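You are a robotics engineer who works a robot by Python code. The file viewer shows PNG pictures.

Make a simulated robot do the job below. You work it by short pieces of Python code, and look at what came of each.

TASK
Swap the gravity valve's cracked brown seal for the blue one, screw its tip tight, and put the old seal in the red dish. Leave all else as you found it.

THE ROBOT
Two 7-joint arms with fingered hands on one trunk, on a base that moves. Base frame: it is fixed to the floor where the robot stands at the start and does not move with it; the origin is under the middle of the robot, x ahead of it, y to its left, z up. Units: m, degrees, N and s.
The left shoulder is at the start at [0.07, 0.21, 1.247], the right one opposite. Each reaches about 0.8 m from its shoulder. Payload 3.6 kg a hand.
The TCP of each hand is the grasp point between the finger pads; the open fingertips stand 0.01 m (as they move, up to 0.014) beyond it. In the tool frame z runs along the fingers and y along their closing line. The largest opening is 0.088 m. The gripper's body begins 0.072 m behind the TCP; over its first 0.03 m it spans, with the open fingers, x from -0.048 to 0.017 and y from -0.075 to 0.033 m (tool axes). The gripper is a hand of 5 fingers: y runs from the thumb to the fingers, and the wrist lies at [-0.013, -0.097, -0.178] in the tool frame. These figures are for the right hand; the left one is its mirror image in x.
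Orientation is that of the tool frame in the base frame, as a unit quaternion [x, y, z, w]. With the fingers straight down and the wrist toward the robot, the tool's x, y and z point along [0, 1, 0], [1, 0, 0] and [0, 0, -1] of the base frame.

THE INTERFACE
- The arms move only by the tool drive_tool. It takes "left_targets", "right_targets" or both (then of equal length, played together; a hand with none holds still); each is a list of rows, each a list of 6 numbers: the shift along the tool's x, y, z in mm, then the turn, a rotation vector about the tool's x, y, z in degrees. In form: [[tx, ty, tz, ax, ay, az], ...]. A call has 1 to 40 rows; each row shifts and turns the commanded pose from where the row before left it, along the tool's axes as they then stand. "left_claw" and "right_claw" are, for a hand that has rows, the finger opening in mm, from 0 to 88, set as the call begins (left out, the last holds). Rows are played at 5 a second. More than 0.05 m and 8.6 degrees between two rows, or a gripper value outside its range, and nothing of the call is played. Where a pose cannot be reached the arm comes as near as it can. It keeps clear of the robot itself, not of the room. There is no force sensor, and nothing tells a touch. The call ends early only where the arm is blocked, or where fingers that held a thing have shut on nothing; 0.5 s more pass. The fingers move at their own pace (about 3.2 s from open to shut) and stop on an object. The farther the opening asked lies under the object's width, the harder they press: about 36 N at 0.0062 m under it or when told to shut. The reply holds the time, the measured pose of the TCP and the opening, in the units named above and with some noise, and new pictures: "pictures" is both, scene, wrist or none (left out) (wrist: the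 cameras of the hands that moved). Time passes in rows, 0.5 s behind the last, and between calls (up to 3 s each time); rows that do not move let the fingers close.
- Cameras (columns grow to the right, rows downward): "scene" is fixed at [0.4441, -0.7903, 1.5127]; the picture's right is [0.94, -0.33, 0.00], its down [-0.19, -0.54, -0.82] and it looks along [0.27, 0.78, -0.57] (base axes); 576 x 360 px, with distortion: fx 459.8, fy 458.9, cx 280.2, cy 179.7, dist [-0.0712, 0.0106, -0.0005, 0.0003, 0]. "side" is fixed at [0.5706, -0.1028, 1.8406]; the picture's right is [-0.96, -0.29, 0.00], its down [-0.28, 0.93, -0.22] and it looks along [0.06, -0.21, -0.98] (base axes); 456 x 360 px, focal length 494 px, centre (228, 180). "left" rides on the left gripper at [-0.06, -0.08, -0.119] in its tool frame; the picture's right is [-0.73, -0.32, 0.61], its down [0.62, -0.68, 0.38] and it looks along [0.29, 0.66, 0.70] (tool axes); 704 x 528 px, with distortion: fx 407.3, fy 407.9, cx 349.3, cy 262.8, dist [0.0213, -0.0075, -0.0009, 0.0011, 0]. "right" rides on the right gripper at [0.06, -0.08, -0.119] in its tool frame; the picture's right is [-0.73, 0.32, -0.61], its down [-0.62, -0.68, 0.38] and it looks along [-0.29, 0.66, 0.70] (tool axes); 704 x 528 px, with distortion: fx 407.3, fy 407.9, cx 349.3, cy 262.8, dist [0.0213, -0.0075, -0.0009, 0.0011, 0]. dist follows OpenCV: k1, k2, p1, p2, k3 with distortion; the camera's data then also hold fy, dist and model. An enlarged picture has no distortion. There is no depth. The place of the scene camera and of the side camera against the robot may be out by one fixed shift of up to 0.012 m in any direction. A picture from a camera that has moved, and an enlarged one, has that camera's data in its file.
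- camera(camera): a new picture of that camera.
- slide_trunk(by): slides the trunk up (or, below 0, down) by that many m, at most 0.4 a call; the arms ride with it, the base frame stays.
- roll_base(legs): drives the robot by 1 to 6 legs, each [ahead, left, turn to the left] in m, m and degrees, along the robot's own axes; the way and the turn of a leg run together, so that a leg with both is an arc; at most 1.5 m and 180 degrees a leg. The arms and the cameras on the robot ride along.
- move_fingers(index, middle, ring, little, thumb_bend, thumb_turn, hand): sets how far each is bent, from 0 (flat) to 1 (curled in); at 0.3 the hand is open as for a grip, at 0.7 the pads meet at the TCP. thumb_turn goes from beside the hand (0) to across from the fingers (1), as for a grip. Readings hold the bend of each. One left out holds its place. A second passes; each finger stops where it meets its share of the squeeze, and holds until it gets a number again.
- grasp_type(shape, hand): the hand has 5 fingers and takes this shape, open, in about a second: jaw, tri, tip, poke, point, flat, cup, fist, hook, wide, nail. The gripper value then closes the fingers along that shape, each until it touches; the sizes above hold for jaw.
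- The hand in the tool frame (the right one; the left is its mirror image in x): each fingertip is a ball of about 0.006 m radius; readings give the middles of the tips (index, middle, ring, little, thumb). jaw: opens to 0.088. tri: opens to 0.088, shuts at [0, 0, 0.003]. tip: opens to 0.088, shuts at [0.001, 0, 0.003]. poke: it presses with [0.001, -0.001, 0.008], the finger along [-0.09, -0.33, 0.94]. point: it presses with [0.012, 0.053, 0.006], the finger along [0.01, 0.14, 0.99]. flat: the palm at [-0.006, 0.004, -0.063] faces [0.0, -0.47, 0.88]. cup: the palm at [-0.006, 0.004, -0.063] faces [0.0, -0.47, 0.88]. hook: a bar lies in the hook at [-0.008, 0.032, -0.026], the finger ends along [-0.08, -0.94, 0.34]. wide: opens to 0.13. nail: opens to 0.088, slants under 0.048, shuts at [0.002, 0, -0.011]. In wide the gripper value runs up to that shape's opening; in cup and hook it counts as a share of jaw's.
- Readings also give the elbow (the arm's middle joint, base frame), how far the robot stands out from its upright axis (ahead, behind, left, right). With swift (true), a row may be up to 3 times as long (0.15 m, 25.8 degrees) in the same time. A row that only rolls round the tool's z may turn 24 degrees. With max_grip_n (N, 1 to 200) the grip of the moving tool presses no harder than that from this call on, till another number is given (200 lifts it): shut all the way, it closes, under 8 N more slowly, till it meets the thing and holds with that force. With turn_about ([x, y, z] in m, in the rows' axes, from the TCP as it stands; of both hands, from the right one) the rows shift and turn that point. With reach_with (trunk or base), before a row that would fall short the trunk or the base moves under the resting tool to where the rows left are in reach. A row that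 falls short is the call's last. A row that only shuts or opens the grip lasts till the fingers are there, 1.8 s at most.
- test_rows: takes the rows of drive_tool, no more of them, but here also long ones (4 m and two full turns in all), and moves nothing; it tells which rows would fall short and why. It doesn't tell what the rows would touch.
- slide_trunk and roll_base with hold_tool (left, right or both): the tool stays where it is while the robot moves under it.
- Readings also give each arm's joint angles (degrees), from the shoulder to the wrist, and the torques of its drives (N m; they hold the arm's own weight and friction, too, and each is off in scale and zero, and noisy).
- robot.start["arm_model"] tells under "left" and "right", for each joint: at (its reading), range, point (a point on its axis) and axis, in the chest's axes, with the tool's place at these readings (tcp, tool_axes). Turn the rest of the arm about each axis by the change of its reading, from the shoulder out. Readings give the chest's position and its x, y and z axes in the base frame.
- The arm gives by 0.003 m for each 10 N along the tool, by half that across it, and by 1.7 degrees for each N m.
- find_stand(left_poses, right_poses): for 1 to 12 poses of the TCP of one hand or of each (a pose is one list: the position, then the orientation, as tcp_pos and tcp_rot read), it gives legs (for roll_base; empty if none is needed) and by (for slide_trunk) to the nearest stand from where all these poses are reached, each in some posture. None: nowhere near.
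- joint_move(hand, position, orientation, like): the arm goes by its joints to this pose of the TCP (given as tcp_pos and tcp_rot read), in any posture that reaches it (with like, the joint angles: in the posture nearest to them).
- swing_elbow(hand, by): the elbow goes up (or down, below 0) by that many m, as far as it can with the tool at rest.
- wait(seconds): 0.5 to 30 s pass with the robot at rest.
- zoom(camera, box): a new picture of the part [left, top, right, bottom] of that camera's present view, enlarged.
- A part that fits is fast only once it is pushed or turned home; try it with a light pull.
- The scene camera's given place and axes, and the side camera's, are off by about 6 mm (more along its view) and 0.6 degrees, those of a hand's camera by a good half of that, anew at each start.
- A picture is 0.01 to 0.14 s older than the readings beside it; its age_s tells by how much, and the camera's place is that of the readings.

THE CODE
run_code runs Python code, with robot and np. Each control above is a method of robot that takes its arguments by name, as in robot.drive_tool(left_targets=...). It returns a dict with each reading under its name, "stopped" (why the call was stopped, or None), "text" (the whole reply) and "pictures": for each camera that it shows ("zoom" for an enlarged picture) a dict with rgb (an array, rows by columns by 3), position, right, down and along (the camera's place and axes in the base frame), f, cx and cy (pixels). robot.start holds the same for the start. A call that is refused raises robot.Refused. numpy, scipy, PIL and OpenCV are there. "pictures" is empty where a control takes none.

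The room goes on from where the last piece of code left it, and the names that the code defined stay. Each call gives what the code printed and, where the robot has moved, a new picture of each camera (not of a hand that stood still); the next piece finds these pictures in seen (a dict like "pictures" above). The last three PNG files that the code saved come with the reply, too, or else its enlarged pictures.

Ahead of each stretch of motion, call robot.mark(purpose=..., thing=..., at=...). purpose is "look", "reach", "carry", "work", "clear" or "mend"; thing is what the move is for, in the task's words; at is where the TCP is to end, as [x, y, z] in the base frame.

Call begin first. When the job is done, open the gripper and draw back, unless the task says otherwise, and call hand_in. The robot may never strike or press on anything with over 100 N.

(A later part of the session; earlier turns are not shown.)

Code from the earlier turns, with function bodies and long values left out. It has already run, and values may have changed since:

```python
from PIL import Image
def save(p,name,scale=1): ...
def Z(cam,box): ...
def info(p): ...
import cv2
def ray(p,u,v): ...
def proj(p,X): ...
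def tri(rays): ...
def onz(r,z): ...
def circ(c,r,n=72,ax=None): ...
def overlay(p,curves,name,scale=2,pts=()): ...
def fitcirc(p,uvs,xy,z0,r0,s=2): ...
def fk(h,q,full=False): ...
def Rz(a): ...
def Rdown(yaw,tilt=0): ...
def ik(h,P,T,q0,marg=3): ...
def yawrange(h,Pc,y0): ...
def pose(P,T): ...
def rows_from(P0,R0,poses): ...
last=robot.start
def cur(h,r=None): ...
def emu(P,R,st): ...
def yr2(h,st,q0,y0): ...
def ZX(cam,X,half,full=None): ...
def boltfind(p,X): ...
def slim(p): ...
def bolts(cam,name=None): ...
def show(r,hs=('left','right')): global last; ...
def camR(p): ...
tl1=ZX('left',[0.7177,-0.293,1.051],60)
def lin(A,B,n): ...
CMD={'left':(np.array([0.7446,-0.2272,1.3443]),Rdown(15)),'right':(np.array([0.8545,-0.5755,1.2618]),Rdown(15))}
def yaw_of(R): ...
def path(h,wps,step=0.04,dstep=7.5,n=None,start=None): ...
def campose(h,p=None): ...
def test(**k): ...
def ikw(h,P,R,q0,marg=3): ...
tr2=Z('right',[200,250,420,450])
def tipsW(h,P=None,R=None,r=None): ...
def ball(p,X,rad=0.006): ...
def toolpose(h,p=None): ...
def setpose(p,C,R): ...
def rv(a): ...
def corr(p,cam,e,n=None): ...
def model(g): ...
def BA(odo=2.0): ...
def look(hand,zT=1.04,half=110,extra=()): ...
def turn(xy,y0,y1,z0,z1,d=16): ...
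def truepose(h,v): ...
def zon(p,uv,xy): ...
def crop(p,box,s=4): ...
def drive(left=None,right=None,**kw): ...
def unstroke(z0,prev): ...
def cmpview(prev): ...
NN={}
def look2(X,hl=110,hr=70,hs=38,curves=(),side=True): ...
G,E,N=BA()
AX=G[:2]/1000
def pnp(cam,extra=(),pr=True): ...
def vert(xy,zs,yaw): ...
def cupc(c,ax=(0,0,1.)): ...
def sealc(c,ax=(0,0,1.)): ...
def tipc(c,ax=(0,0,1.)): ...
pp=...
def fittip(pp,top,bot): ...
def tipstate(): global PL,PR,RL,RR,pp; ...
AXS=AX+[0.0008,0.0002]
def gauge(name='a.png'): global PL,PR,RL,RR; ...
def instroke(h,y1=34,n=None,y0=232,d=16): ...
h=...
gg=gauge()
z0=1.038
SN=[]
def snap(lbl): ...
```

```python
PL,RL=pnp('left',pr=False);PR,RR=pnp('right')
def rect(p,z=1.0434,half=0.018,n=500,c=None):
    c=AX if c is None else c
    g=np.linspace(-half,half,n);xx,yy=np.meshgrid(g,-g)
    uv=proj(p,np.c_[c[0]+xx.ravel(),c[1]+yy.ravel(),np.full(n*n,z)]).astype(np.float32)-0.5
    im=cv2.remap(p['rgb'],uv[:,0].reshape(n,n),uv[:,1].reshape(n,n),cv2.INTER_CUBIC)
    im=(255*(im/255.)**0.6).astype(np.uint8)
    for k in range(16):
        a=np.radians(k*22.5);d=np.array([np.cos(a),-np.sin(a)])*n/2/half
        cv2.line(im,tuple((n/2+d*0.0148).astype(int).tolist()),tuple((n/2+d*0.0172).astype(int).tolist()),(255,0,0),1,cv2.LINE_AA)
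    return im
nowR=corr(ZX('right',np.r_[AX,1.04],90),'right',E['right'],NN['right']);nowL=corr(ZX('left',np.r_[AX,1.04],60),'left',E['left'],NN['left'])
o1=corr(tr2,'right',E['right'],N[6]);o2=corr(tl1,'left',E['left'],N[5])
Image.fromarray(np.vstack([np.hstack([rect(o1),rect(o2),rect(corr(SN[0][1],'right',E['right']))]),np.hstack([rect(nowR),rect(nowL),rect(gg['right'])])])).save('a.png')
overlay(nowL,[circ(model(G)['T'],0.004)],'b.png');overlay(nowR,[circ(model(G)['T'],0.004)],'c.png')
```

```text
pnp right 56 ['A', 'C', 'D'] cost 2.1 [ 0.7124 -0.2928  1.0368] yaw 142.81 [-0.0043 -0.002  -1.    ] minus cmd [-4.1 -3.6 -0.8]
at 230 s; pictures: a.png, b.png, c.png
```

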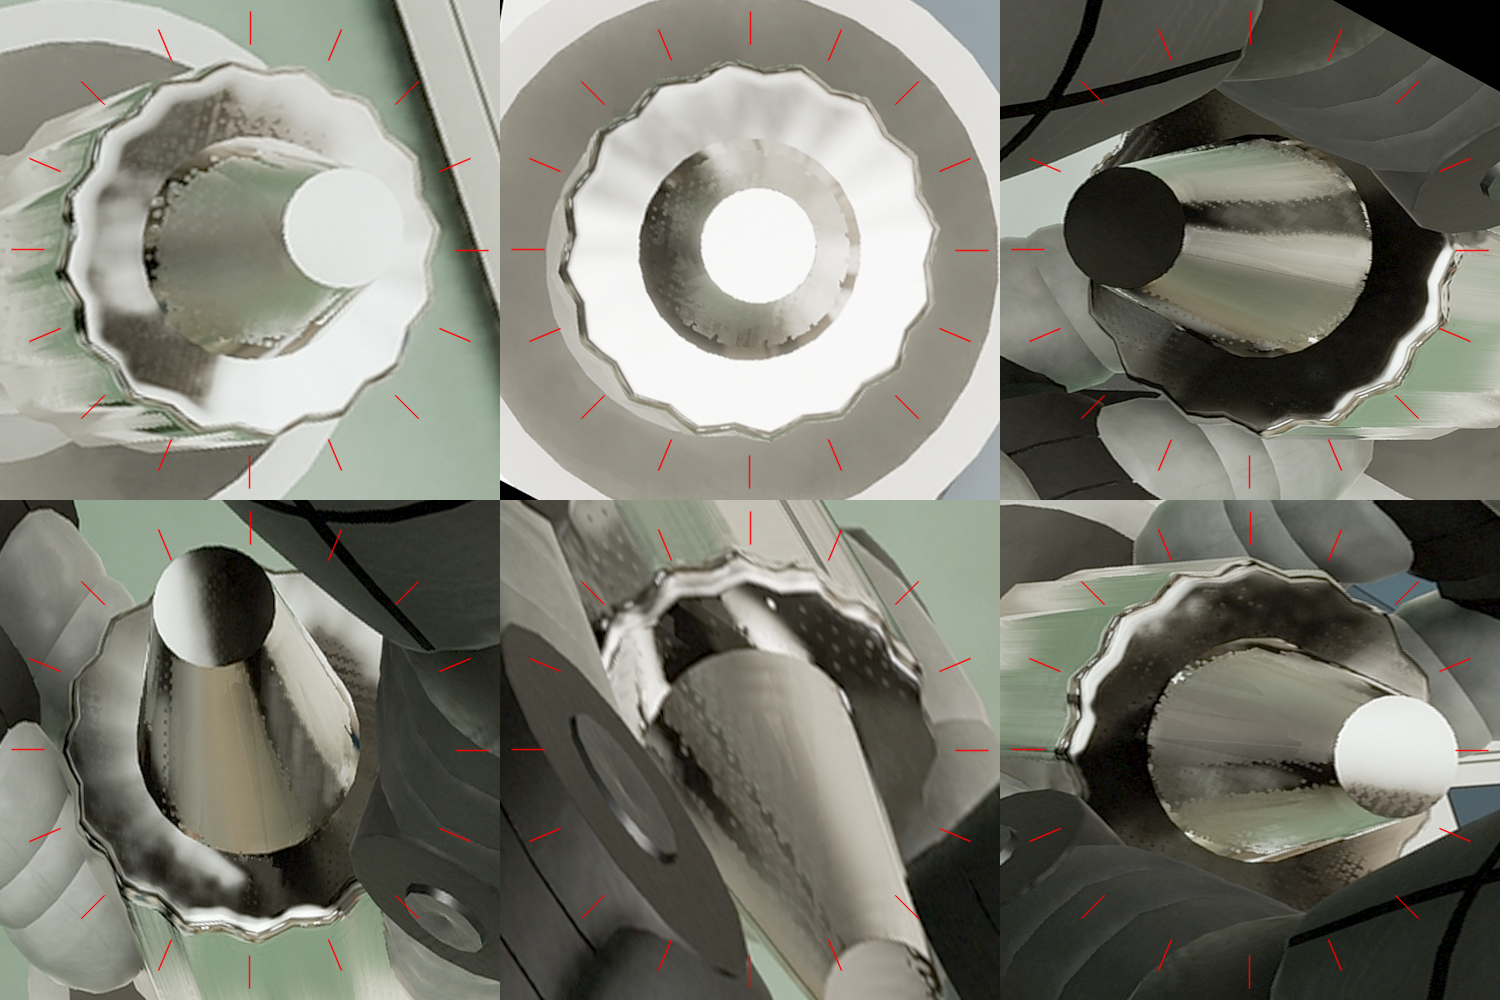

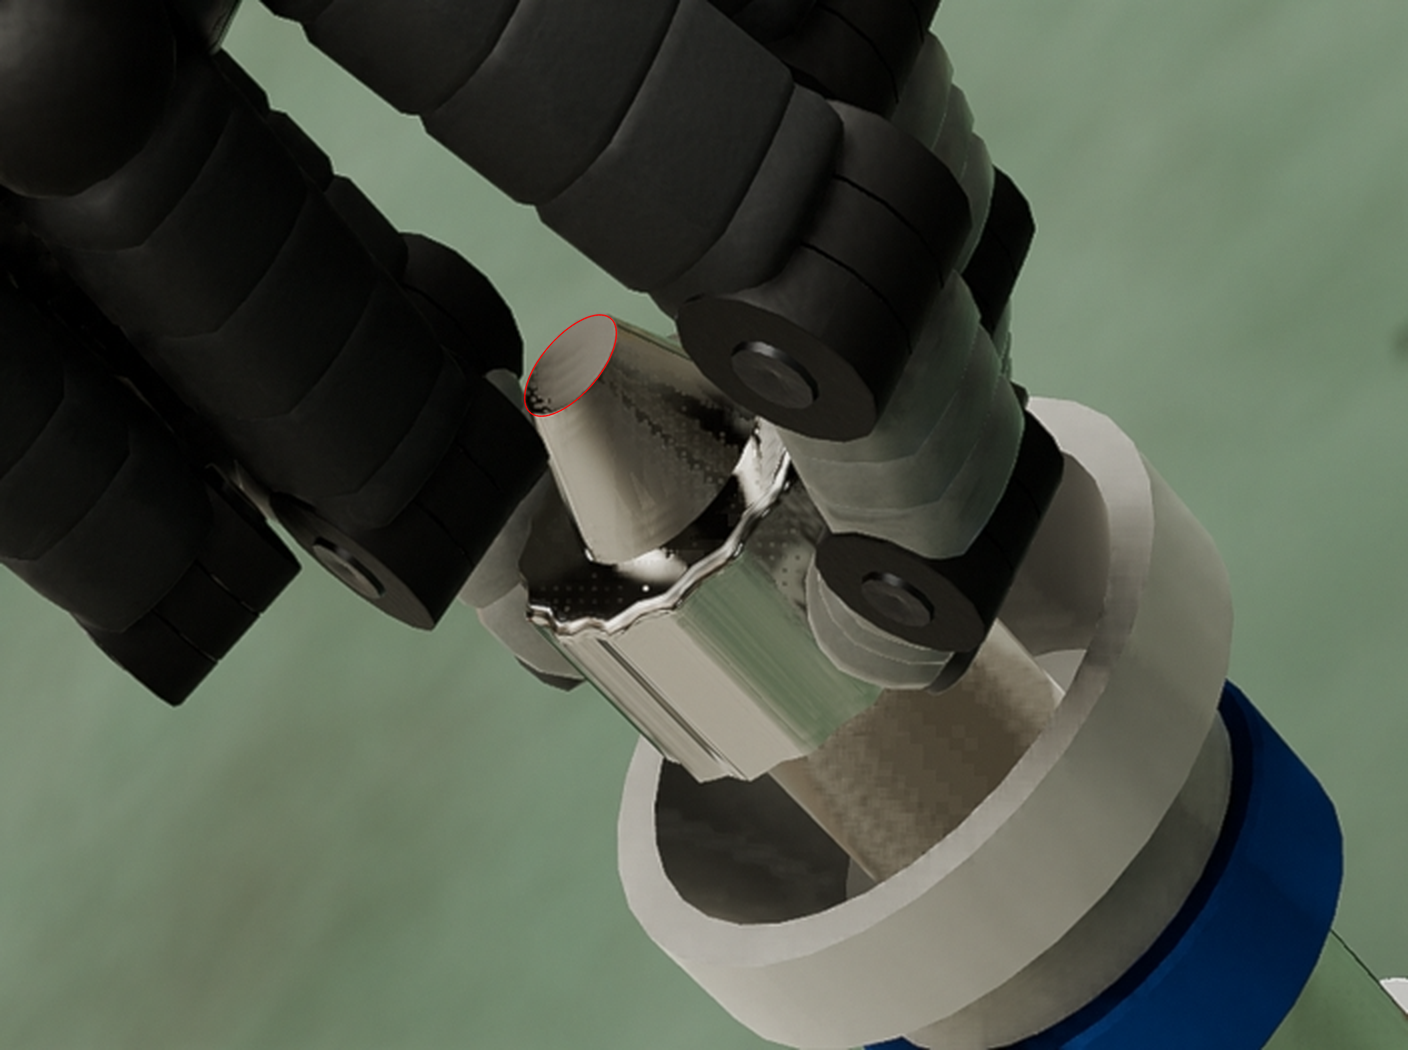

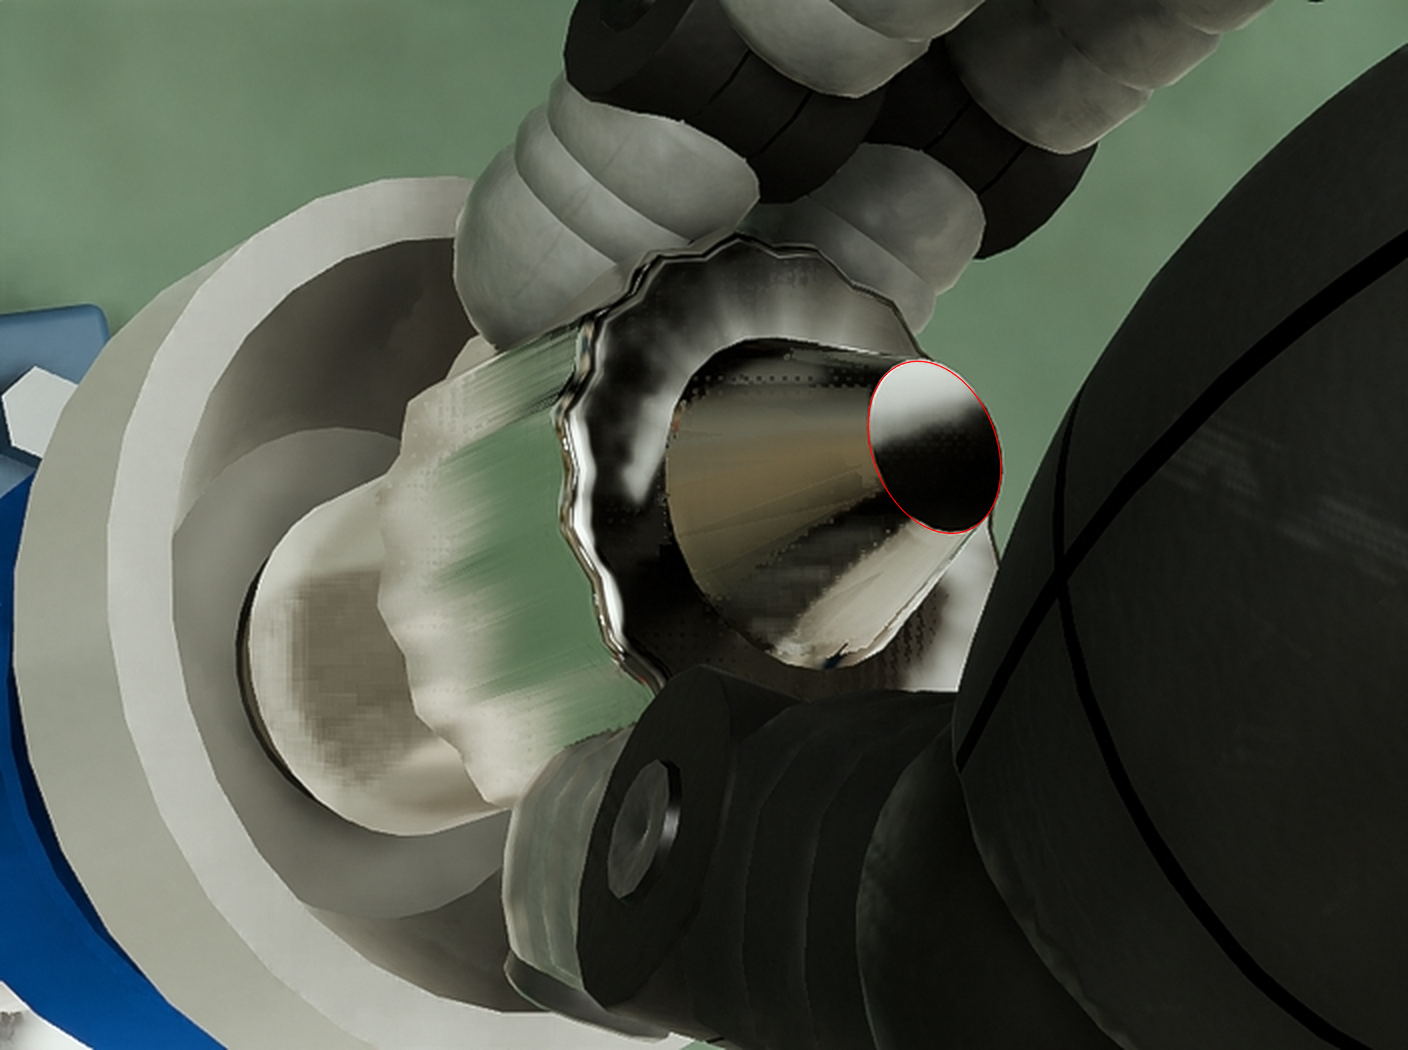

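```python
P0,R0=CMD['right']
pth=[(P0+Rdown(142.5-12*t)@[-0.003*t,0,0],Rdown(142.5-12*t)) for t in(0.3,0.7,1.0)]
r=drive(right=pth)
PL,RL=pnp('left',pr=False);PR,RR=pnp('right')
nowR2=corr(ZX('right',np.r_[AX,1.04],90),'right',E['right'],NN['right']);nowL2=corr(ZX('left',np.r_[AX,1.04],60),'left',E['left'],NN['left'])
Image.fromarray(np.vstack([np.hstack([rect(nowR,n=700),rect(nowL,n=700)]),np.hstack([rect(nowR2,n=700),rect(nowL2,n=700)])])).save('a.png')
```

```text
t 231.4 stopped None chest [0.343, -0.3208, 1.3738] base [0.3438, -0.3216, 15.0]
right [ 0.7062 -0.2864  1.0365] yaw 131.0 z [-0.0049 -0.004  -1.    ] open 0.0115 tri bend [0.71, 0.69, 1.0, 1.0, 0.75, 0.95]
   q [94.5, 35.6, -127.2, 111.2, 123.4, -33.8, -70.3] tq [17.51, 4.54, 6.19, -8.61, -1.58, 1.29, -0.4] elbow [0.7639, -0.5917, 1.3757]
   tips [[0.0047, 0.0059, 0.0018], [-0.0084, 0.0091, 0.0017], [-0.0212, -0.004, -0.0552], [-0.0312, -0.0044, -0.0592], [0.0133, 0.013, -0.0115]]
   err right [-12.6   0.9  -1.1] [-0.23  0.28  0.46] open 0.0115
pnp right 58 ['B', 'C'] cost 1.2 [ 0.7083 -0.2842  1.038 ] yaw 130.65 [-0.0072 -0.0004 -1.    ] minus cmd [-10.6   3.1   0.4]
at 232 s; pictures: scene, right, left, side, a.png
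```

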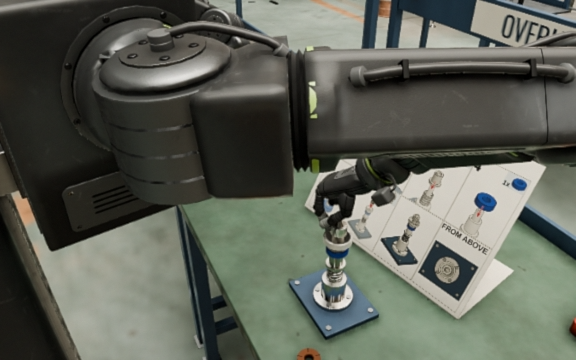

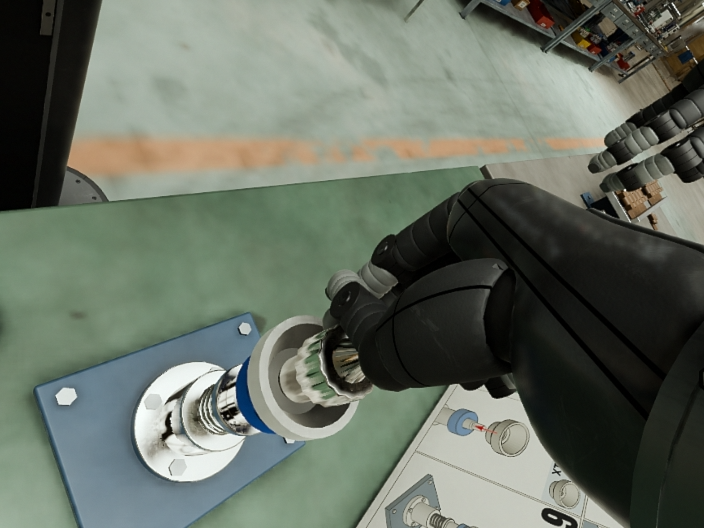

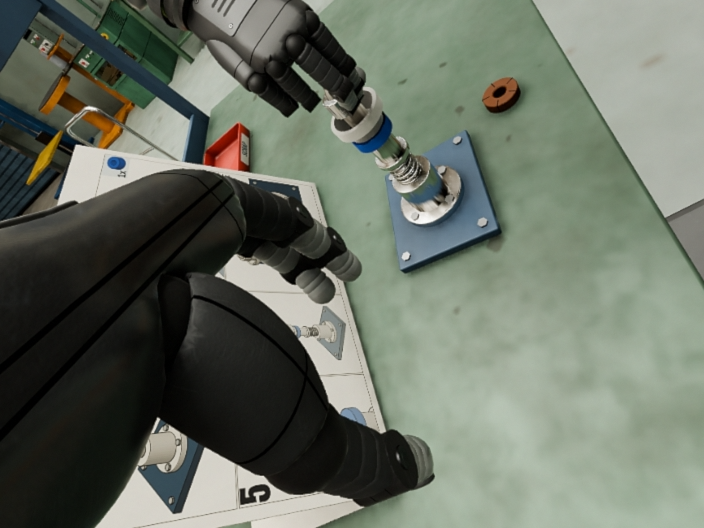

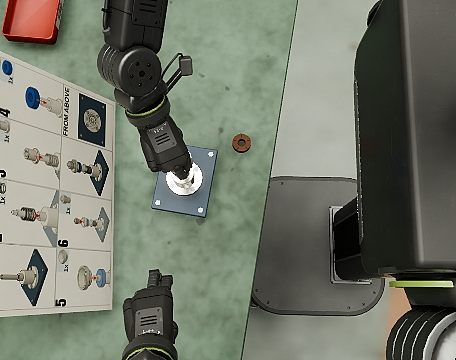

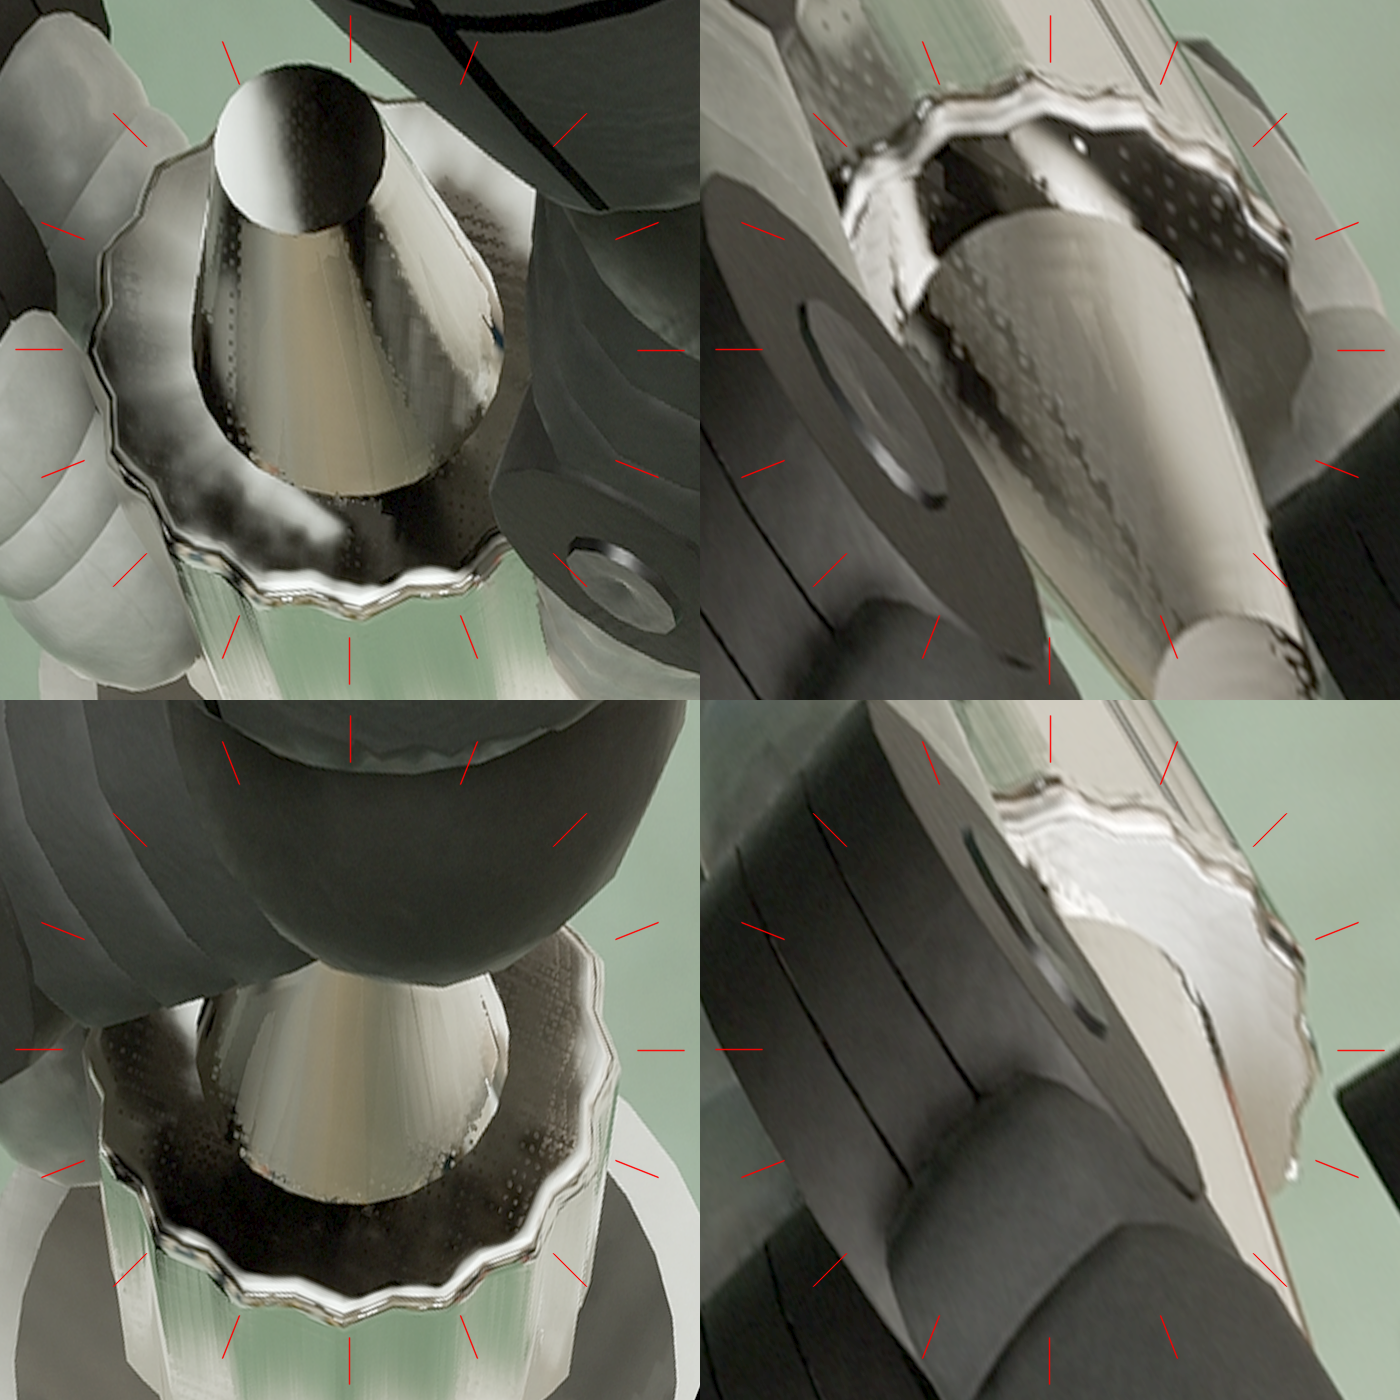

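```python
def polar(p,z,c=None):
    c=AX if c is None else c
    a=np.radians(np.arange(0,360,0.25));rr=np.linspace(0.0155,0.0105,130);A,Rr=np.meshgrid(a,rr)
    uv=proj(p,np.c_[c[0]+(Rr*np.cos(A)).ravel(),c[1]+(Rr*np.sin(A)).ravel(),np.full(A.size,z)]).astype(np.float32)-0.5
    im=cv2.remap(p['rgb'],uv[:,0].reshape(A.shape),uv[:,1].reshape(A.shape),cv2.INTER_CUBIC)
    im=(255*(im/255.)**0.55).astype(np.uint8)
    for k in range(16): cv2.line(im,(k*90,0),(k*90,22),(255,0,0),1);cv2.line(im,(k*90,105),(k*90,130),(255,0,0),1)
    im[-2:]=0
    return im
Image.fromarray(np.vstack([polar(o1,1.0434),polar(pp['right'],1.0498),polar(gg['right'],1.0436),polar(nowR,1.0434),polar(nowR2,1.0434)])).save('a.png')
Image.fromarray(np.hstack([rect(pp['right'],z=1.0498,n=700),rect(gg['right'],z=1.0436,n=700)])).save('b.png')
```

```text
at 232 s; pictures: a.png, b.png
```

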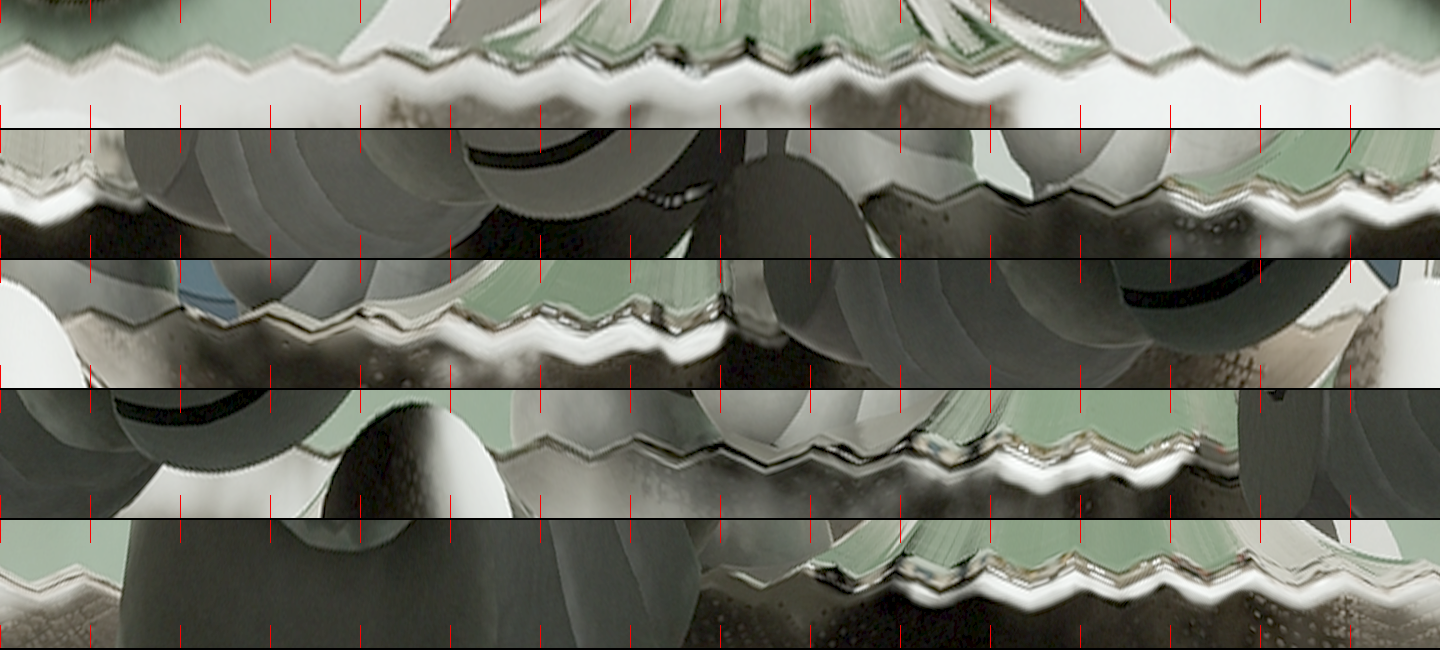

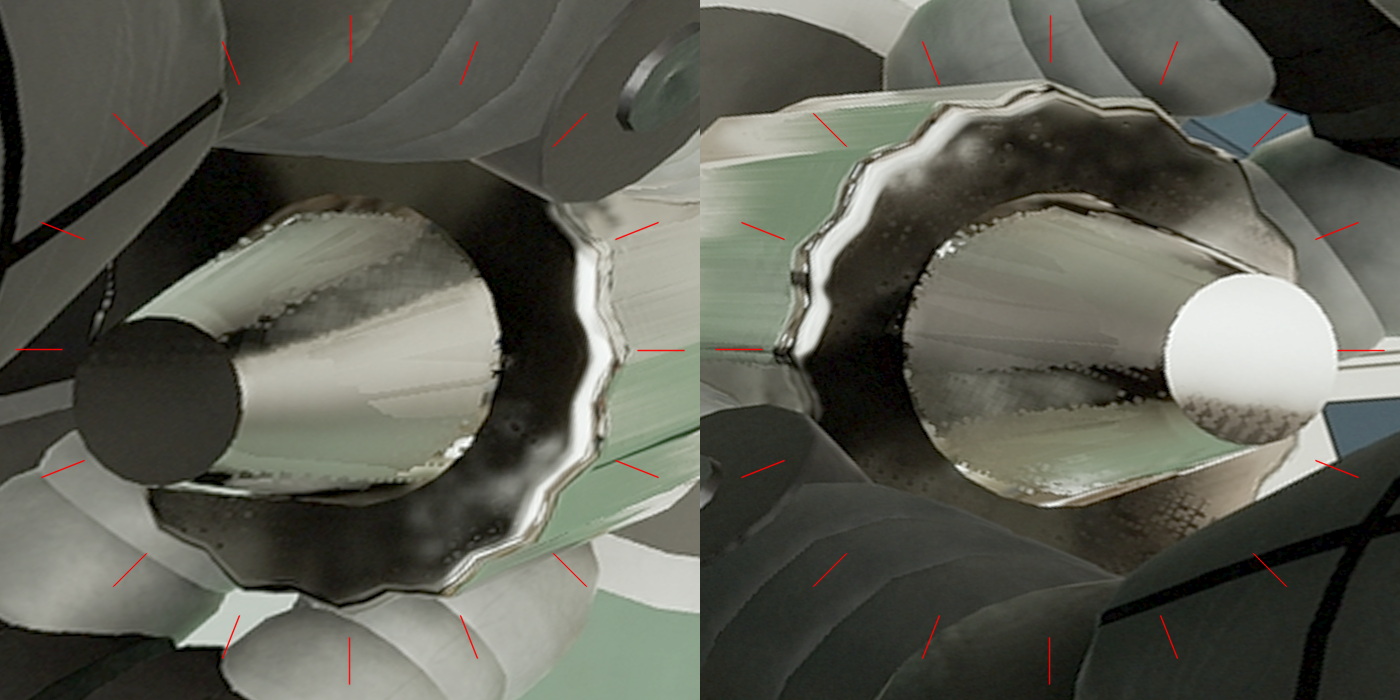

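```python
robot.mark(purpose='mend',thing="the valve's tip",at=[float(AX[0]),float(AX[1]),1.07])
P0,R0=CMD['right']
try:
    r=drive(right=[(P0+R0@[0.004,0.016,0],R0)],max_grip_n=10)
except RuntimeError as e: print(e)
PR,RR=pnp('right');print(RR.T@(np.r_[AX,1.054]-PR))
save(ZX('right',np.r_[AX,1.045],110),'a.png',1.5);save(ZX('left',np.r_[AX,1.045],70),'b.png',1.5)
```

```text
t 232.8 stopped stopped in row 1 (right hand): the held thing left the tool; the commanded pose is now the measured one chest [0.3487, -0.3216, 1.3747] base [0.3443, -0.3218, 15.0]
right [ 0.7065 -0.2825  1.0384] yaw 129.9 z [-0.0089  0.001  -1.    ] open 0.0063 tri bend [0.7, 0.68, 1.0, 1.0, 0.79, 0.95]
   q [95.2, 35.3, -127.4, 112.2, 122.7, -32.6, -68.2] tq [11.93, 1.88, 2.8, -3.34, -0.71, -0.1, -0.18] elbow [0.7652, -0.5924, 1.3818]
   tips [[0.0052, 0.0058, 0.0029], [-0.008, 0.0066, 0.0035], [-0.0213, -0.0049, -0.0526], [-0.0317, -0.006, -0.0567], [0.0128, 0.0048, -0.0046]]
   err right [ 1.1 -4.8  0.8] [ 0.06  0.51 -0.62] open 0.0063
STOPPED time: 232.8
left_tcp_pos: [0.6497, -0.054, 1.1]
left_tcp_rot: [0.976, 0.216, 0.0, -0.001]
left_opening: 0.0609
left_shape: tri
left_bend: [0.42, 0.42, 0.95, 0.96, 0.42, 0.99]
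left_fingertips: [[-0.0081, 0.0375, 0.0034], [0.0069, 0.0378, 0.0037], [0.0212, -0.0053, -0.0464], [0.0305, -0.0066, -0.0523], [0.0006, -0.0376, 0.002]]
left_joint angles: [94.6, 73.3, -115.6, 129.5, 97.6, -39.9, -34.0]
left_joint torques: [8.99, 0.21, 4.46, 2.16, 0.15, 0.13, 0.05]
left_elbow: [0.3978, 0.2029, 1.3718]
right_tcp_pos: [0.7065, -0.2825, 1.0384]
right_tcp_rot: [-0.341, 0.94, 0.002, -0.004]
right_opening: 0.00
ended early: stopped in row 1 (right hand): the held thing left the tool; the commanded pose is now the measured one[]
pnp right 59 ['B', 'C'] cost 1.1 [ 0.7079 -0.2831  1.0394] yaw 129.99 [-0.0094  0.0018 -1.    ] minus cmd [ 1.4 -0.6  1. ]
[-0.0019 -0.0098 -0.0147]
at 233 s; pictures: scene, side, a.png, b.png
```

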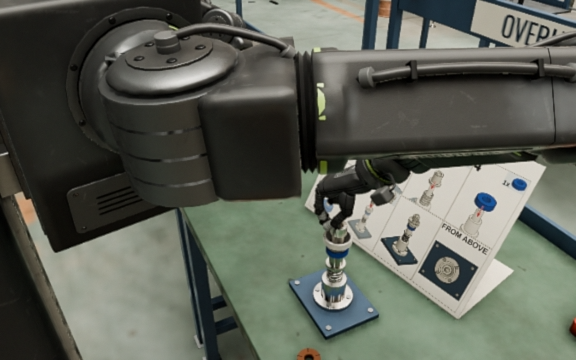

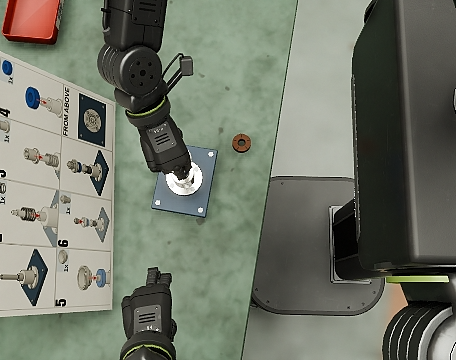

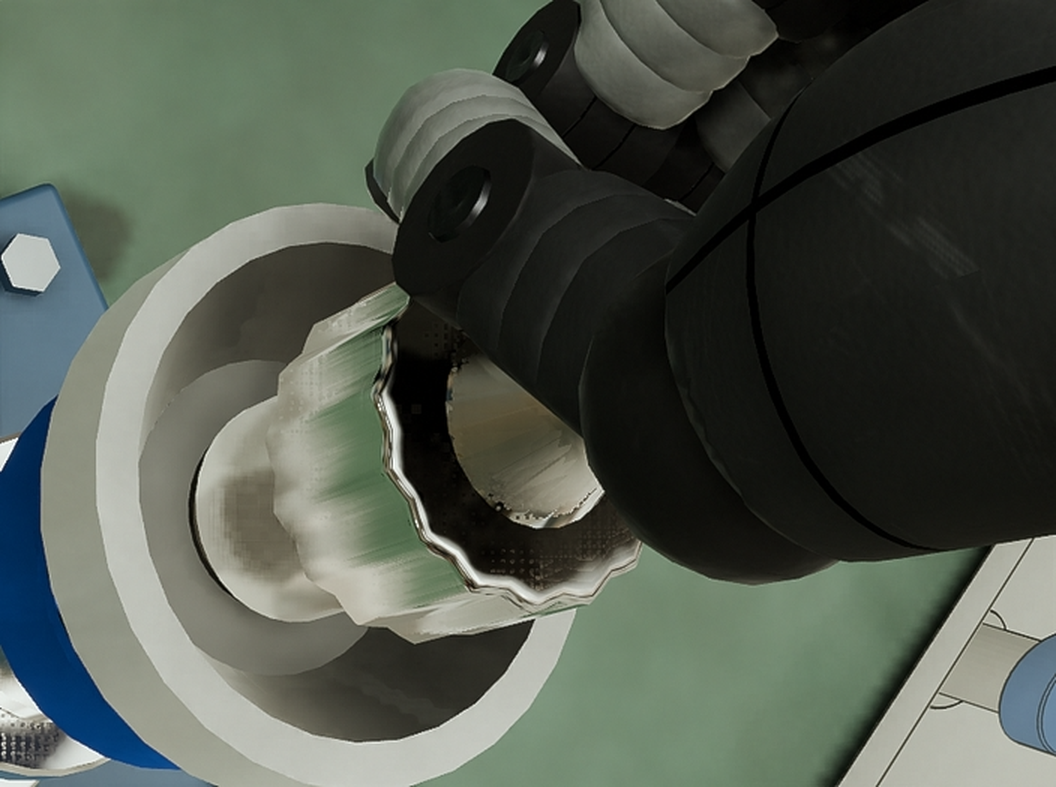

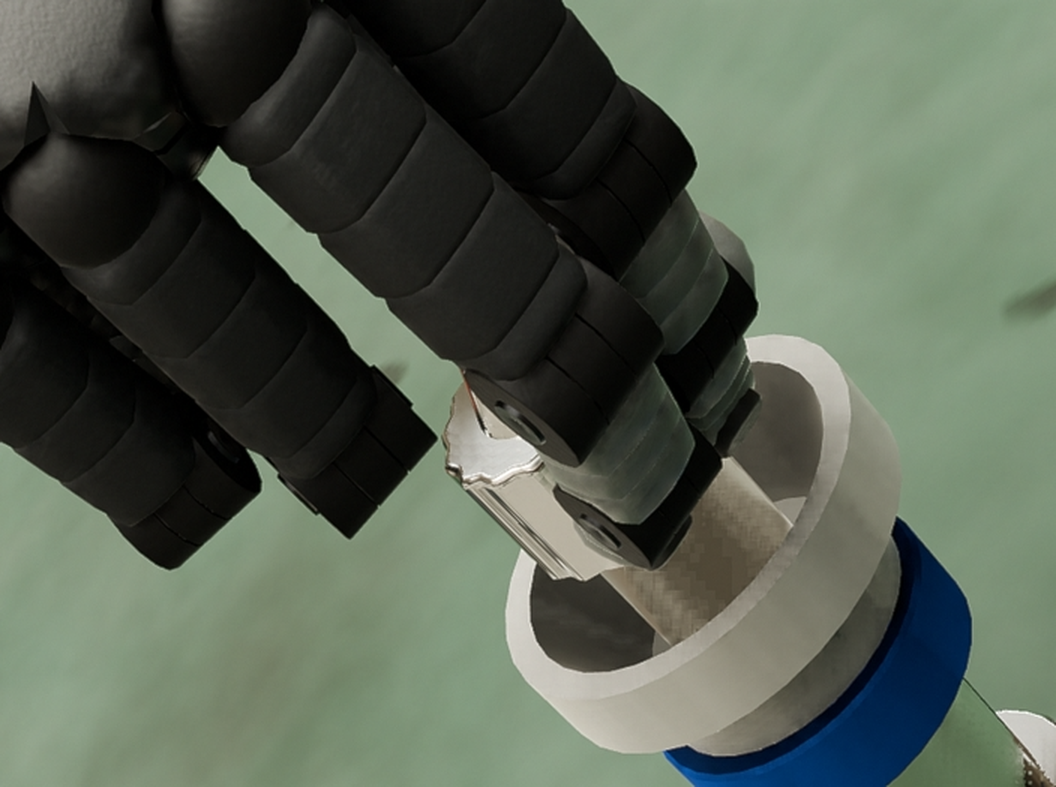

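```python
o=look2(np.r_[AX,1.04],hl=70,hr=130,side=False)
tips=np.array(last['right_fingertips'])
for t in tips: 
    w=PR+RR@t; print(w, np.linalg.norm(w[:2]-AX))
print(RR.T@(np.r_[AX,1.0539]-PR))
```

```text
[ 0.7002 -0.282   1.0366] 0.017257124082574012
[ 0.7098 -0.2729  1.0359] 0.01757716574794592
[ 0.7279 -0.2733  1.0919] 0.020203018324572962
[ 0.7366 -0.2675  1.0959] 0.0302972160357839
[ 0.6951 -0.2877  1.0441] 0.020760289050178127
[-0.0019 -0.0098 -0.0146]
at 233 s; pictures: a.png, b.png
```

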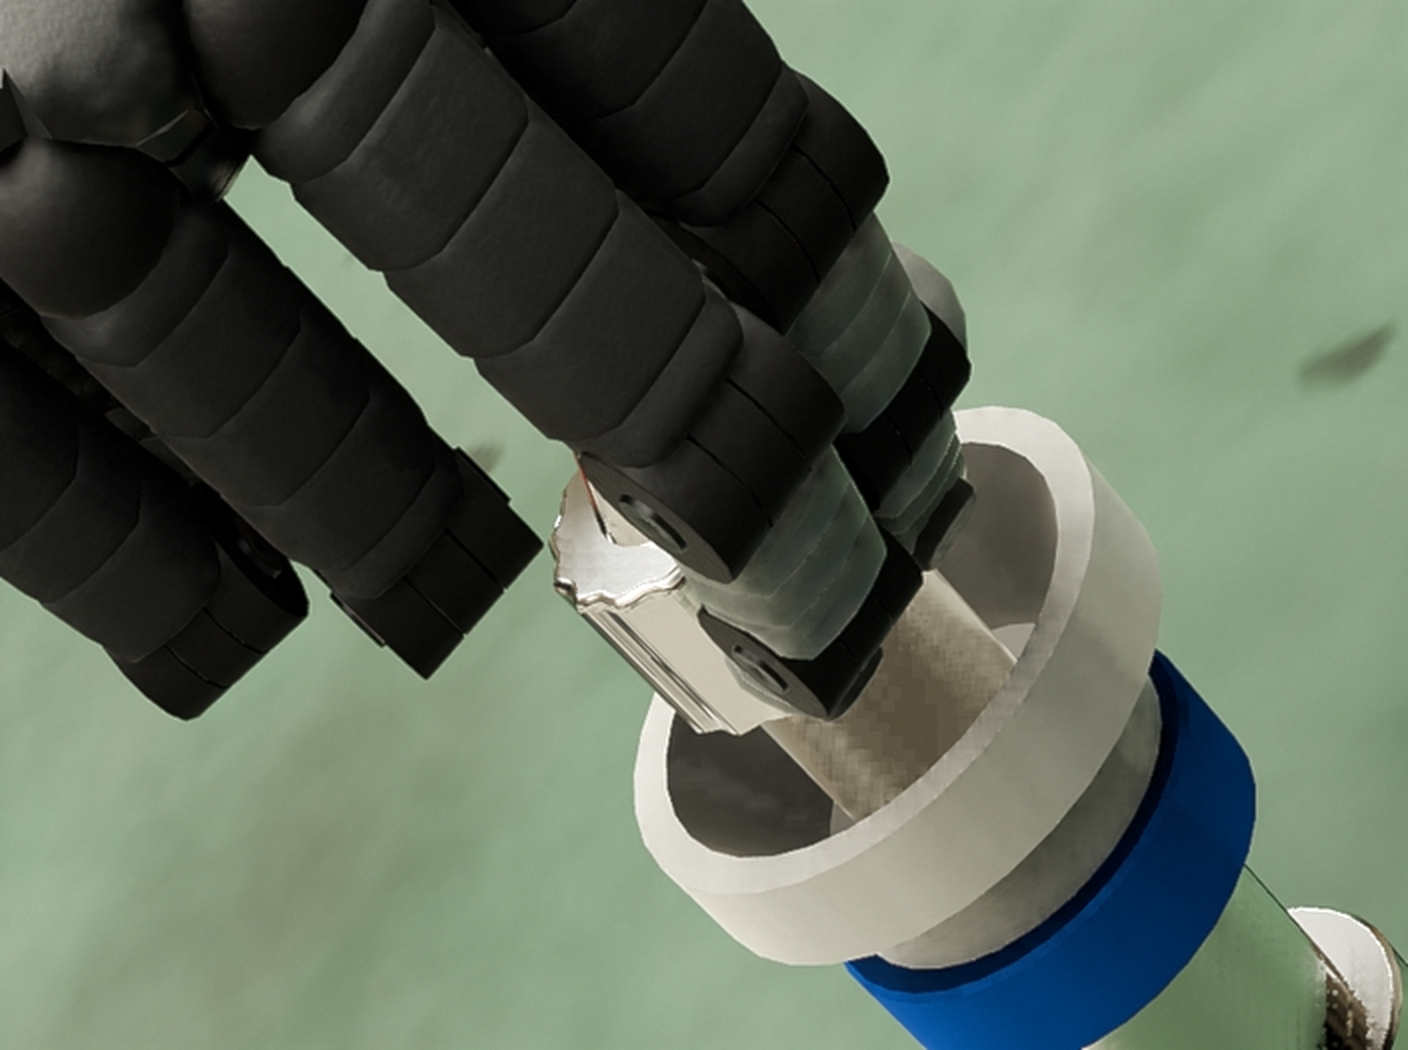

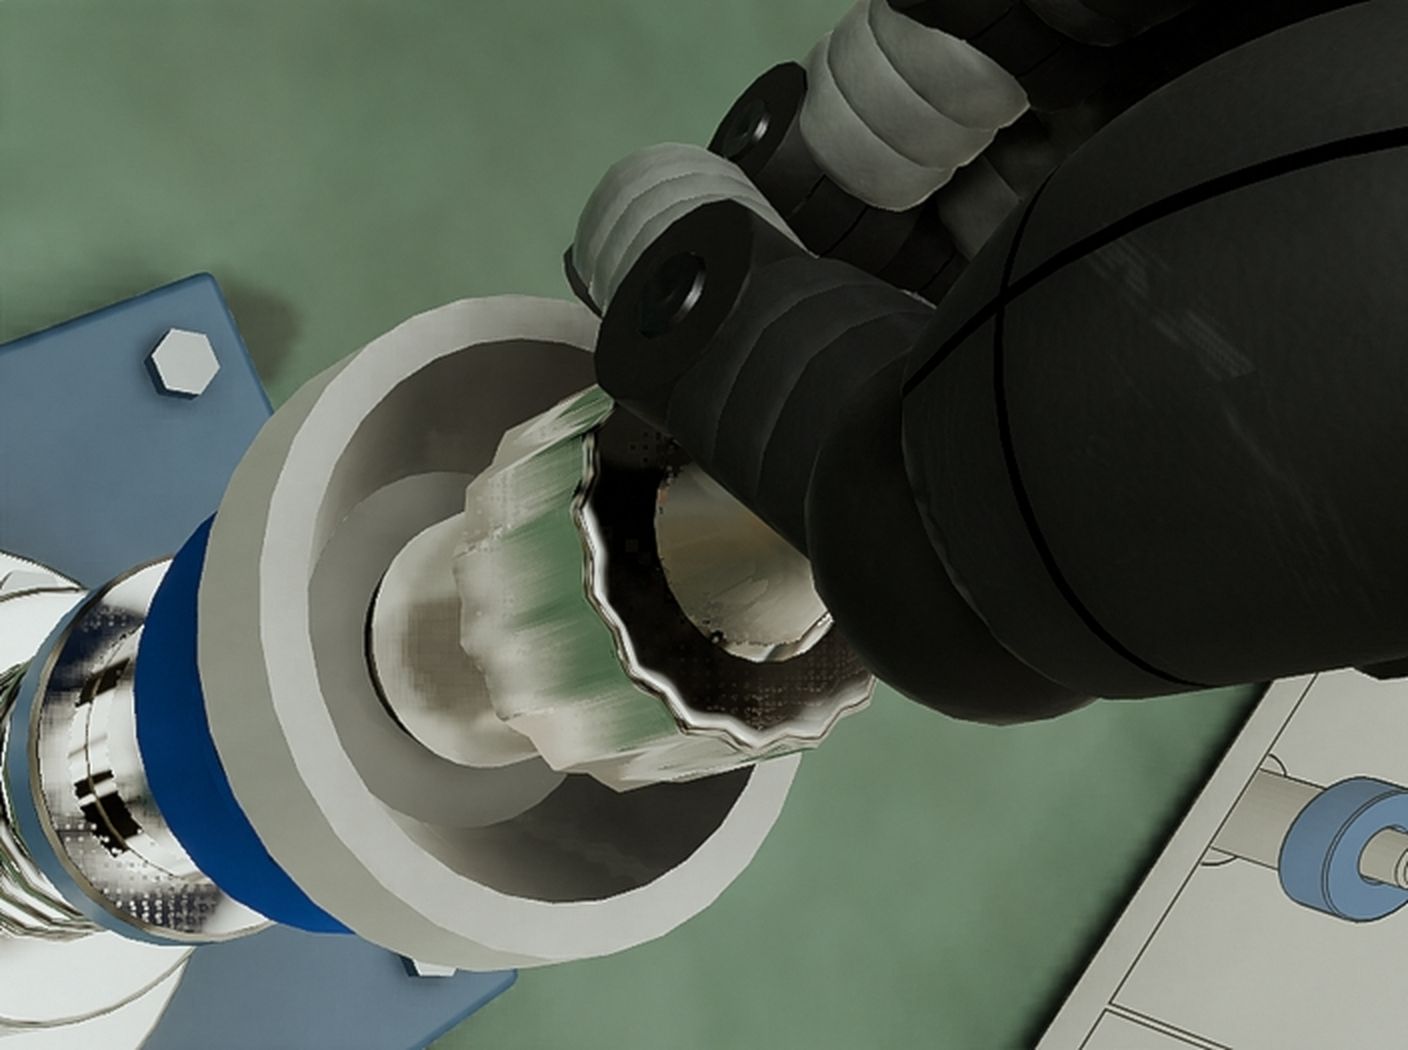

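```python
CMD['right']=((PR+CMD['right'][0])/2*0+PR,RR)
P1=PR+RR@np.array([0.001,0.002,0])+[0,0,0.004]
P2=P1+RR@np.array([0.000,0.001,0])+[0,0,0.010]
P3=np.r_[P2[:2],1.068]
robot.mark(purpose='mend',thing='tip',at=[float(v) for v in P3])
r=drive(right=[(P1,RR),(P2,Rdown(130)),(P3,Rdown(130))])
print(r['right_fingertips'],r['right_joint torques'])
o=gauge()
Image.fromarray(polar(o['right'],1.0434)).save('b.png')
```

```text
t 234.2 stopped stopped in row 3 (right hand): the held thing left the tool; the commanded pose is now the measured one chest [0.3501, -0.3214, 1.3748] base [0.3441, -0.3217, 15.0]
right [ 0.7046 -0.2845  1.066 ] yaw 130.5 z [-0.0012 -0.0026 -1.    ] open 0.0 tri bend [0.68, 0.71, 0.95, 0.96, 0.71, 1.0]
   q [99.2, 36.4, -126.7, 115.8, 122.2, -34.2, -64.9] tq [10.65, 0.09, 4.83, -1.22, 0.26, 0.12, -0.1] elbow [0.7611, -0.5992, 1.3989]
   tips [[0.0076, 0.0032, 0.0042], [-0.0077, 0.0023, 0.0033], [-0.0216, -0.0063, -0.0462], [-0.0298, -0.0063, -0.0518], [0.0009, -0.0058, 0.0029]]
   err right [-0.6 -3.  -2. ] [-0.15  0.07  0.5 ] open 0.0
STOPPED time: 234.2
left_tcp_pos: [0.6496, -0.0543, 1.1002]
left_tcp_rot: [0.976, 0.216, 0.0, -0.001]
left_opening: 0.0609
left_shape: tri
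left_bend: [0.42, 0.42, 0.95, 0.96, 0.42, 0.99]
left_fingertips: [[-0.0081, 0.0375, 0.0034], [0.0069, 0.0378, 0.0037], [0.0212, -0.0053, -0.0464], [0.0305, -0.0066, -0.0523], [0.0006, -0.0376, 0.002]]
left_joint angles: [94.6, 73.4, -115.7, 129.6, 97.5, -39.9, -34.0]
left_joint torques: [8.64, 0.11, 4.5, 1.97, 0.2, 0.18, 0.15]
left_elbow: [0.3973, 0.2056, 1.3734]
right_tcp_pos: [0.7046, -0.2845, 1.066]
right_tcp_rot: [-0.346, 0.938, -0.001, -0.001]
right_opening: 0
Traceback (most recent call last):
  File "code69", line 6, in <module>
    r=drive(right=[(P1,RR),(P2,Rdown(130)),(P3,Rdown(130))])
  File "code26", line 9, in drive
    raise RuntimeError('ended early: '+str(r['stopped'])+str([l for l in r['text'].split('\n') if 'reach' in l]))
RuntimeError: ended early: stopped in row 3 (right hand): the held thing left the tool; the commanded pose is now the measured one[]
at 234 s; pictures: scene, right, side
```

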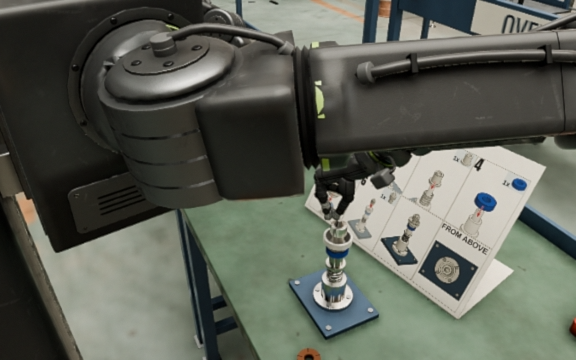

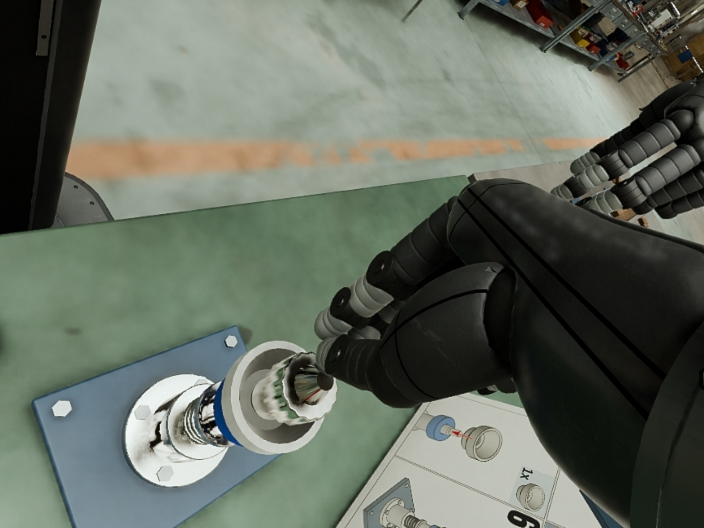

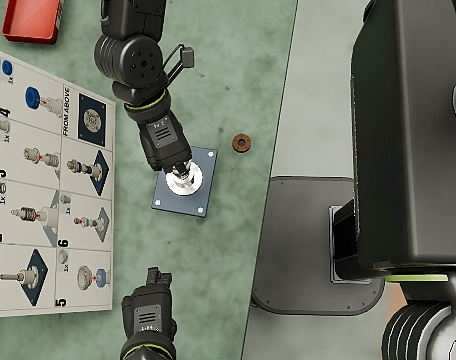

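```python
o=gauge()
Image.fromarray(polar(o['right'],1.0434)).save('b.png')
Image.fromarray(rect(o['right'])).save('c.png')
polA=polar(o['right'],1.0434)
```

```text
pnp right 61 ['B', 'C'] cost 0.7 [ 0.7045 -0.284   1.0667] yaw 130.58 [-0.0012 -0.0027 -1.    ] minus cmd [-0.1  0.5  0.7]
at 234 s; pictures: a.png, b.png, c.png
```

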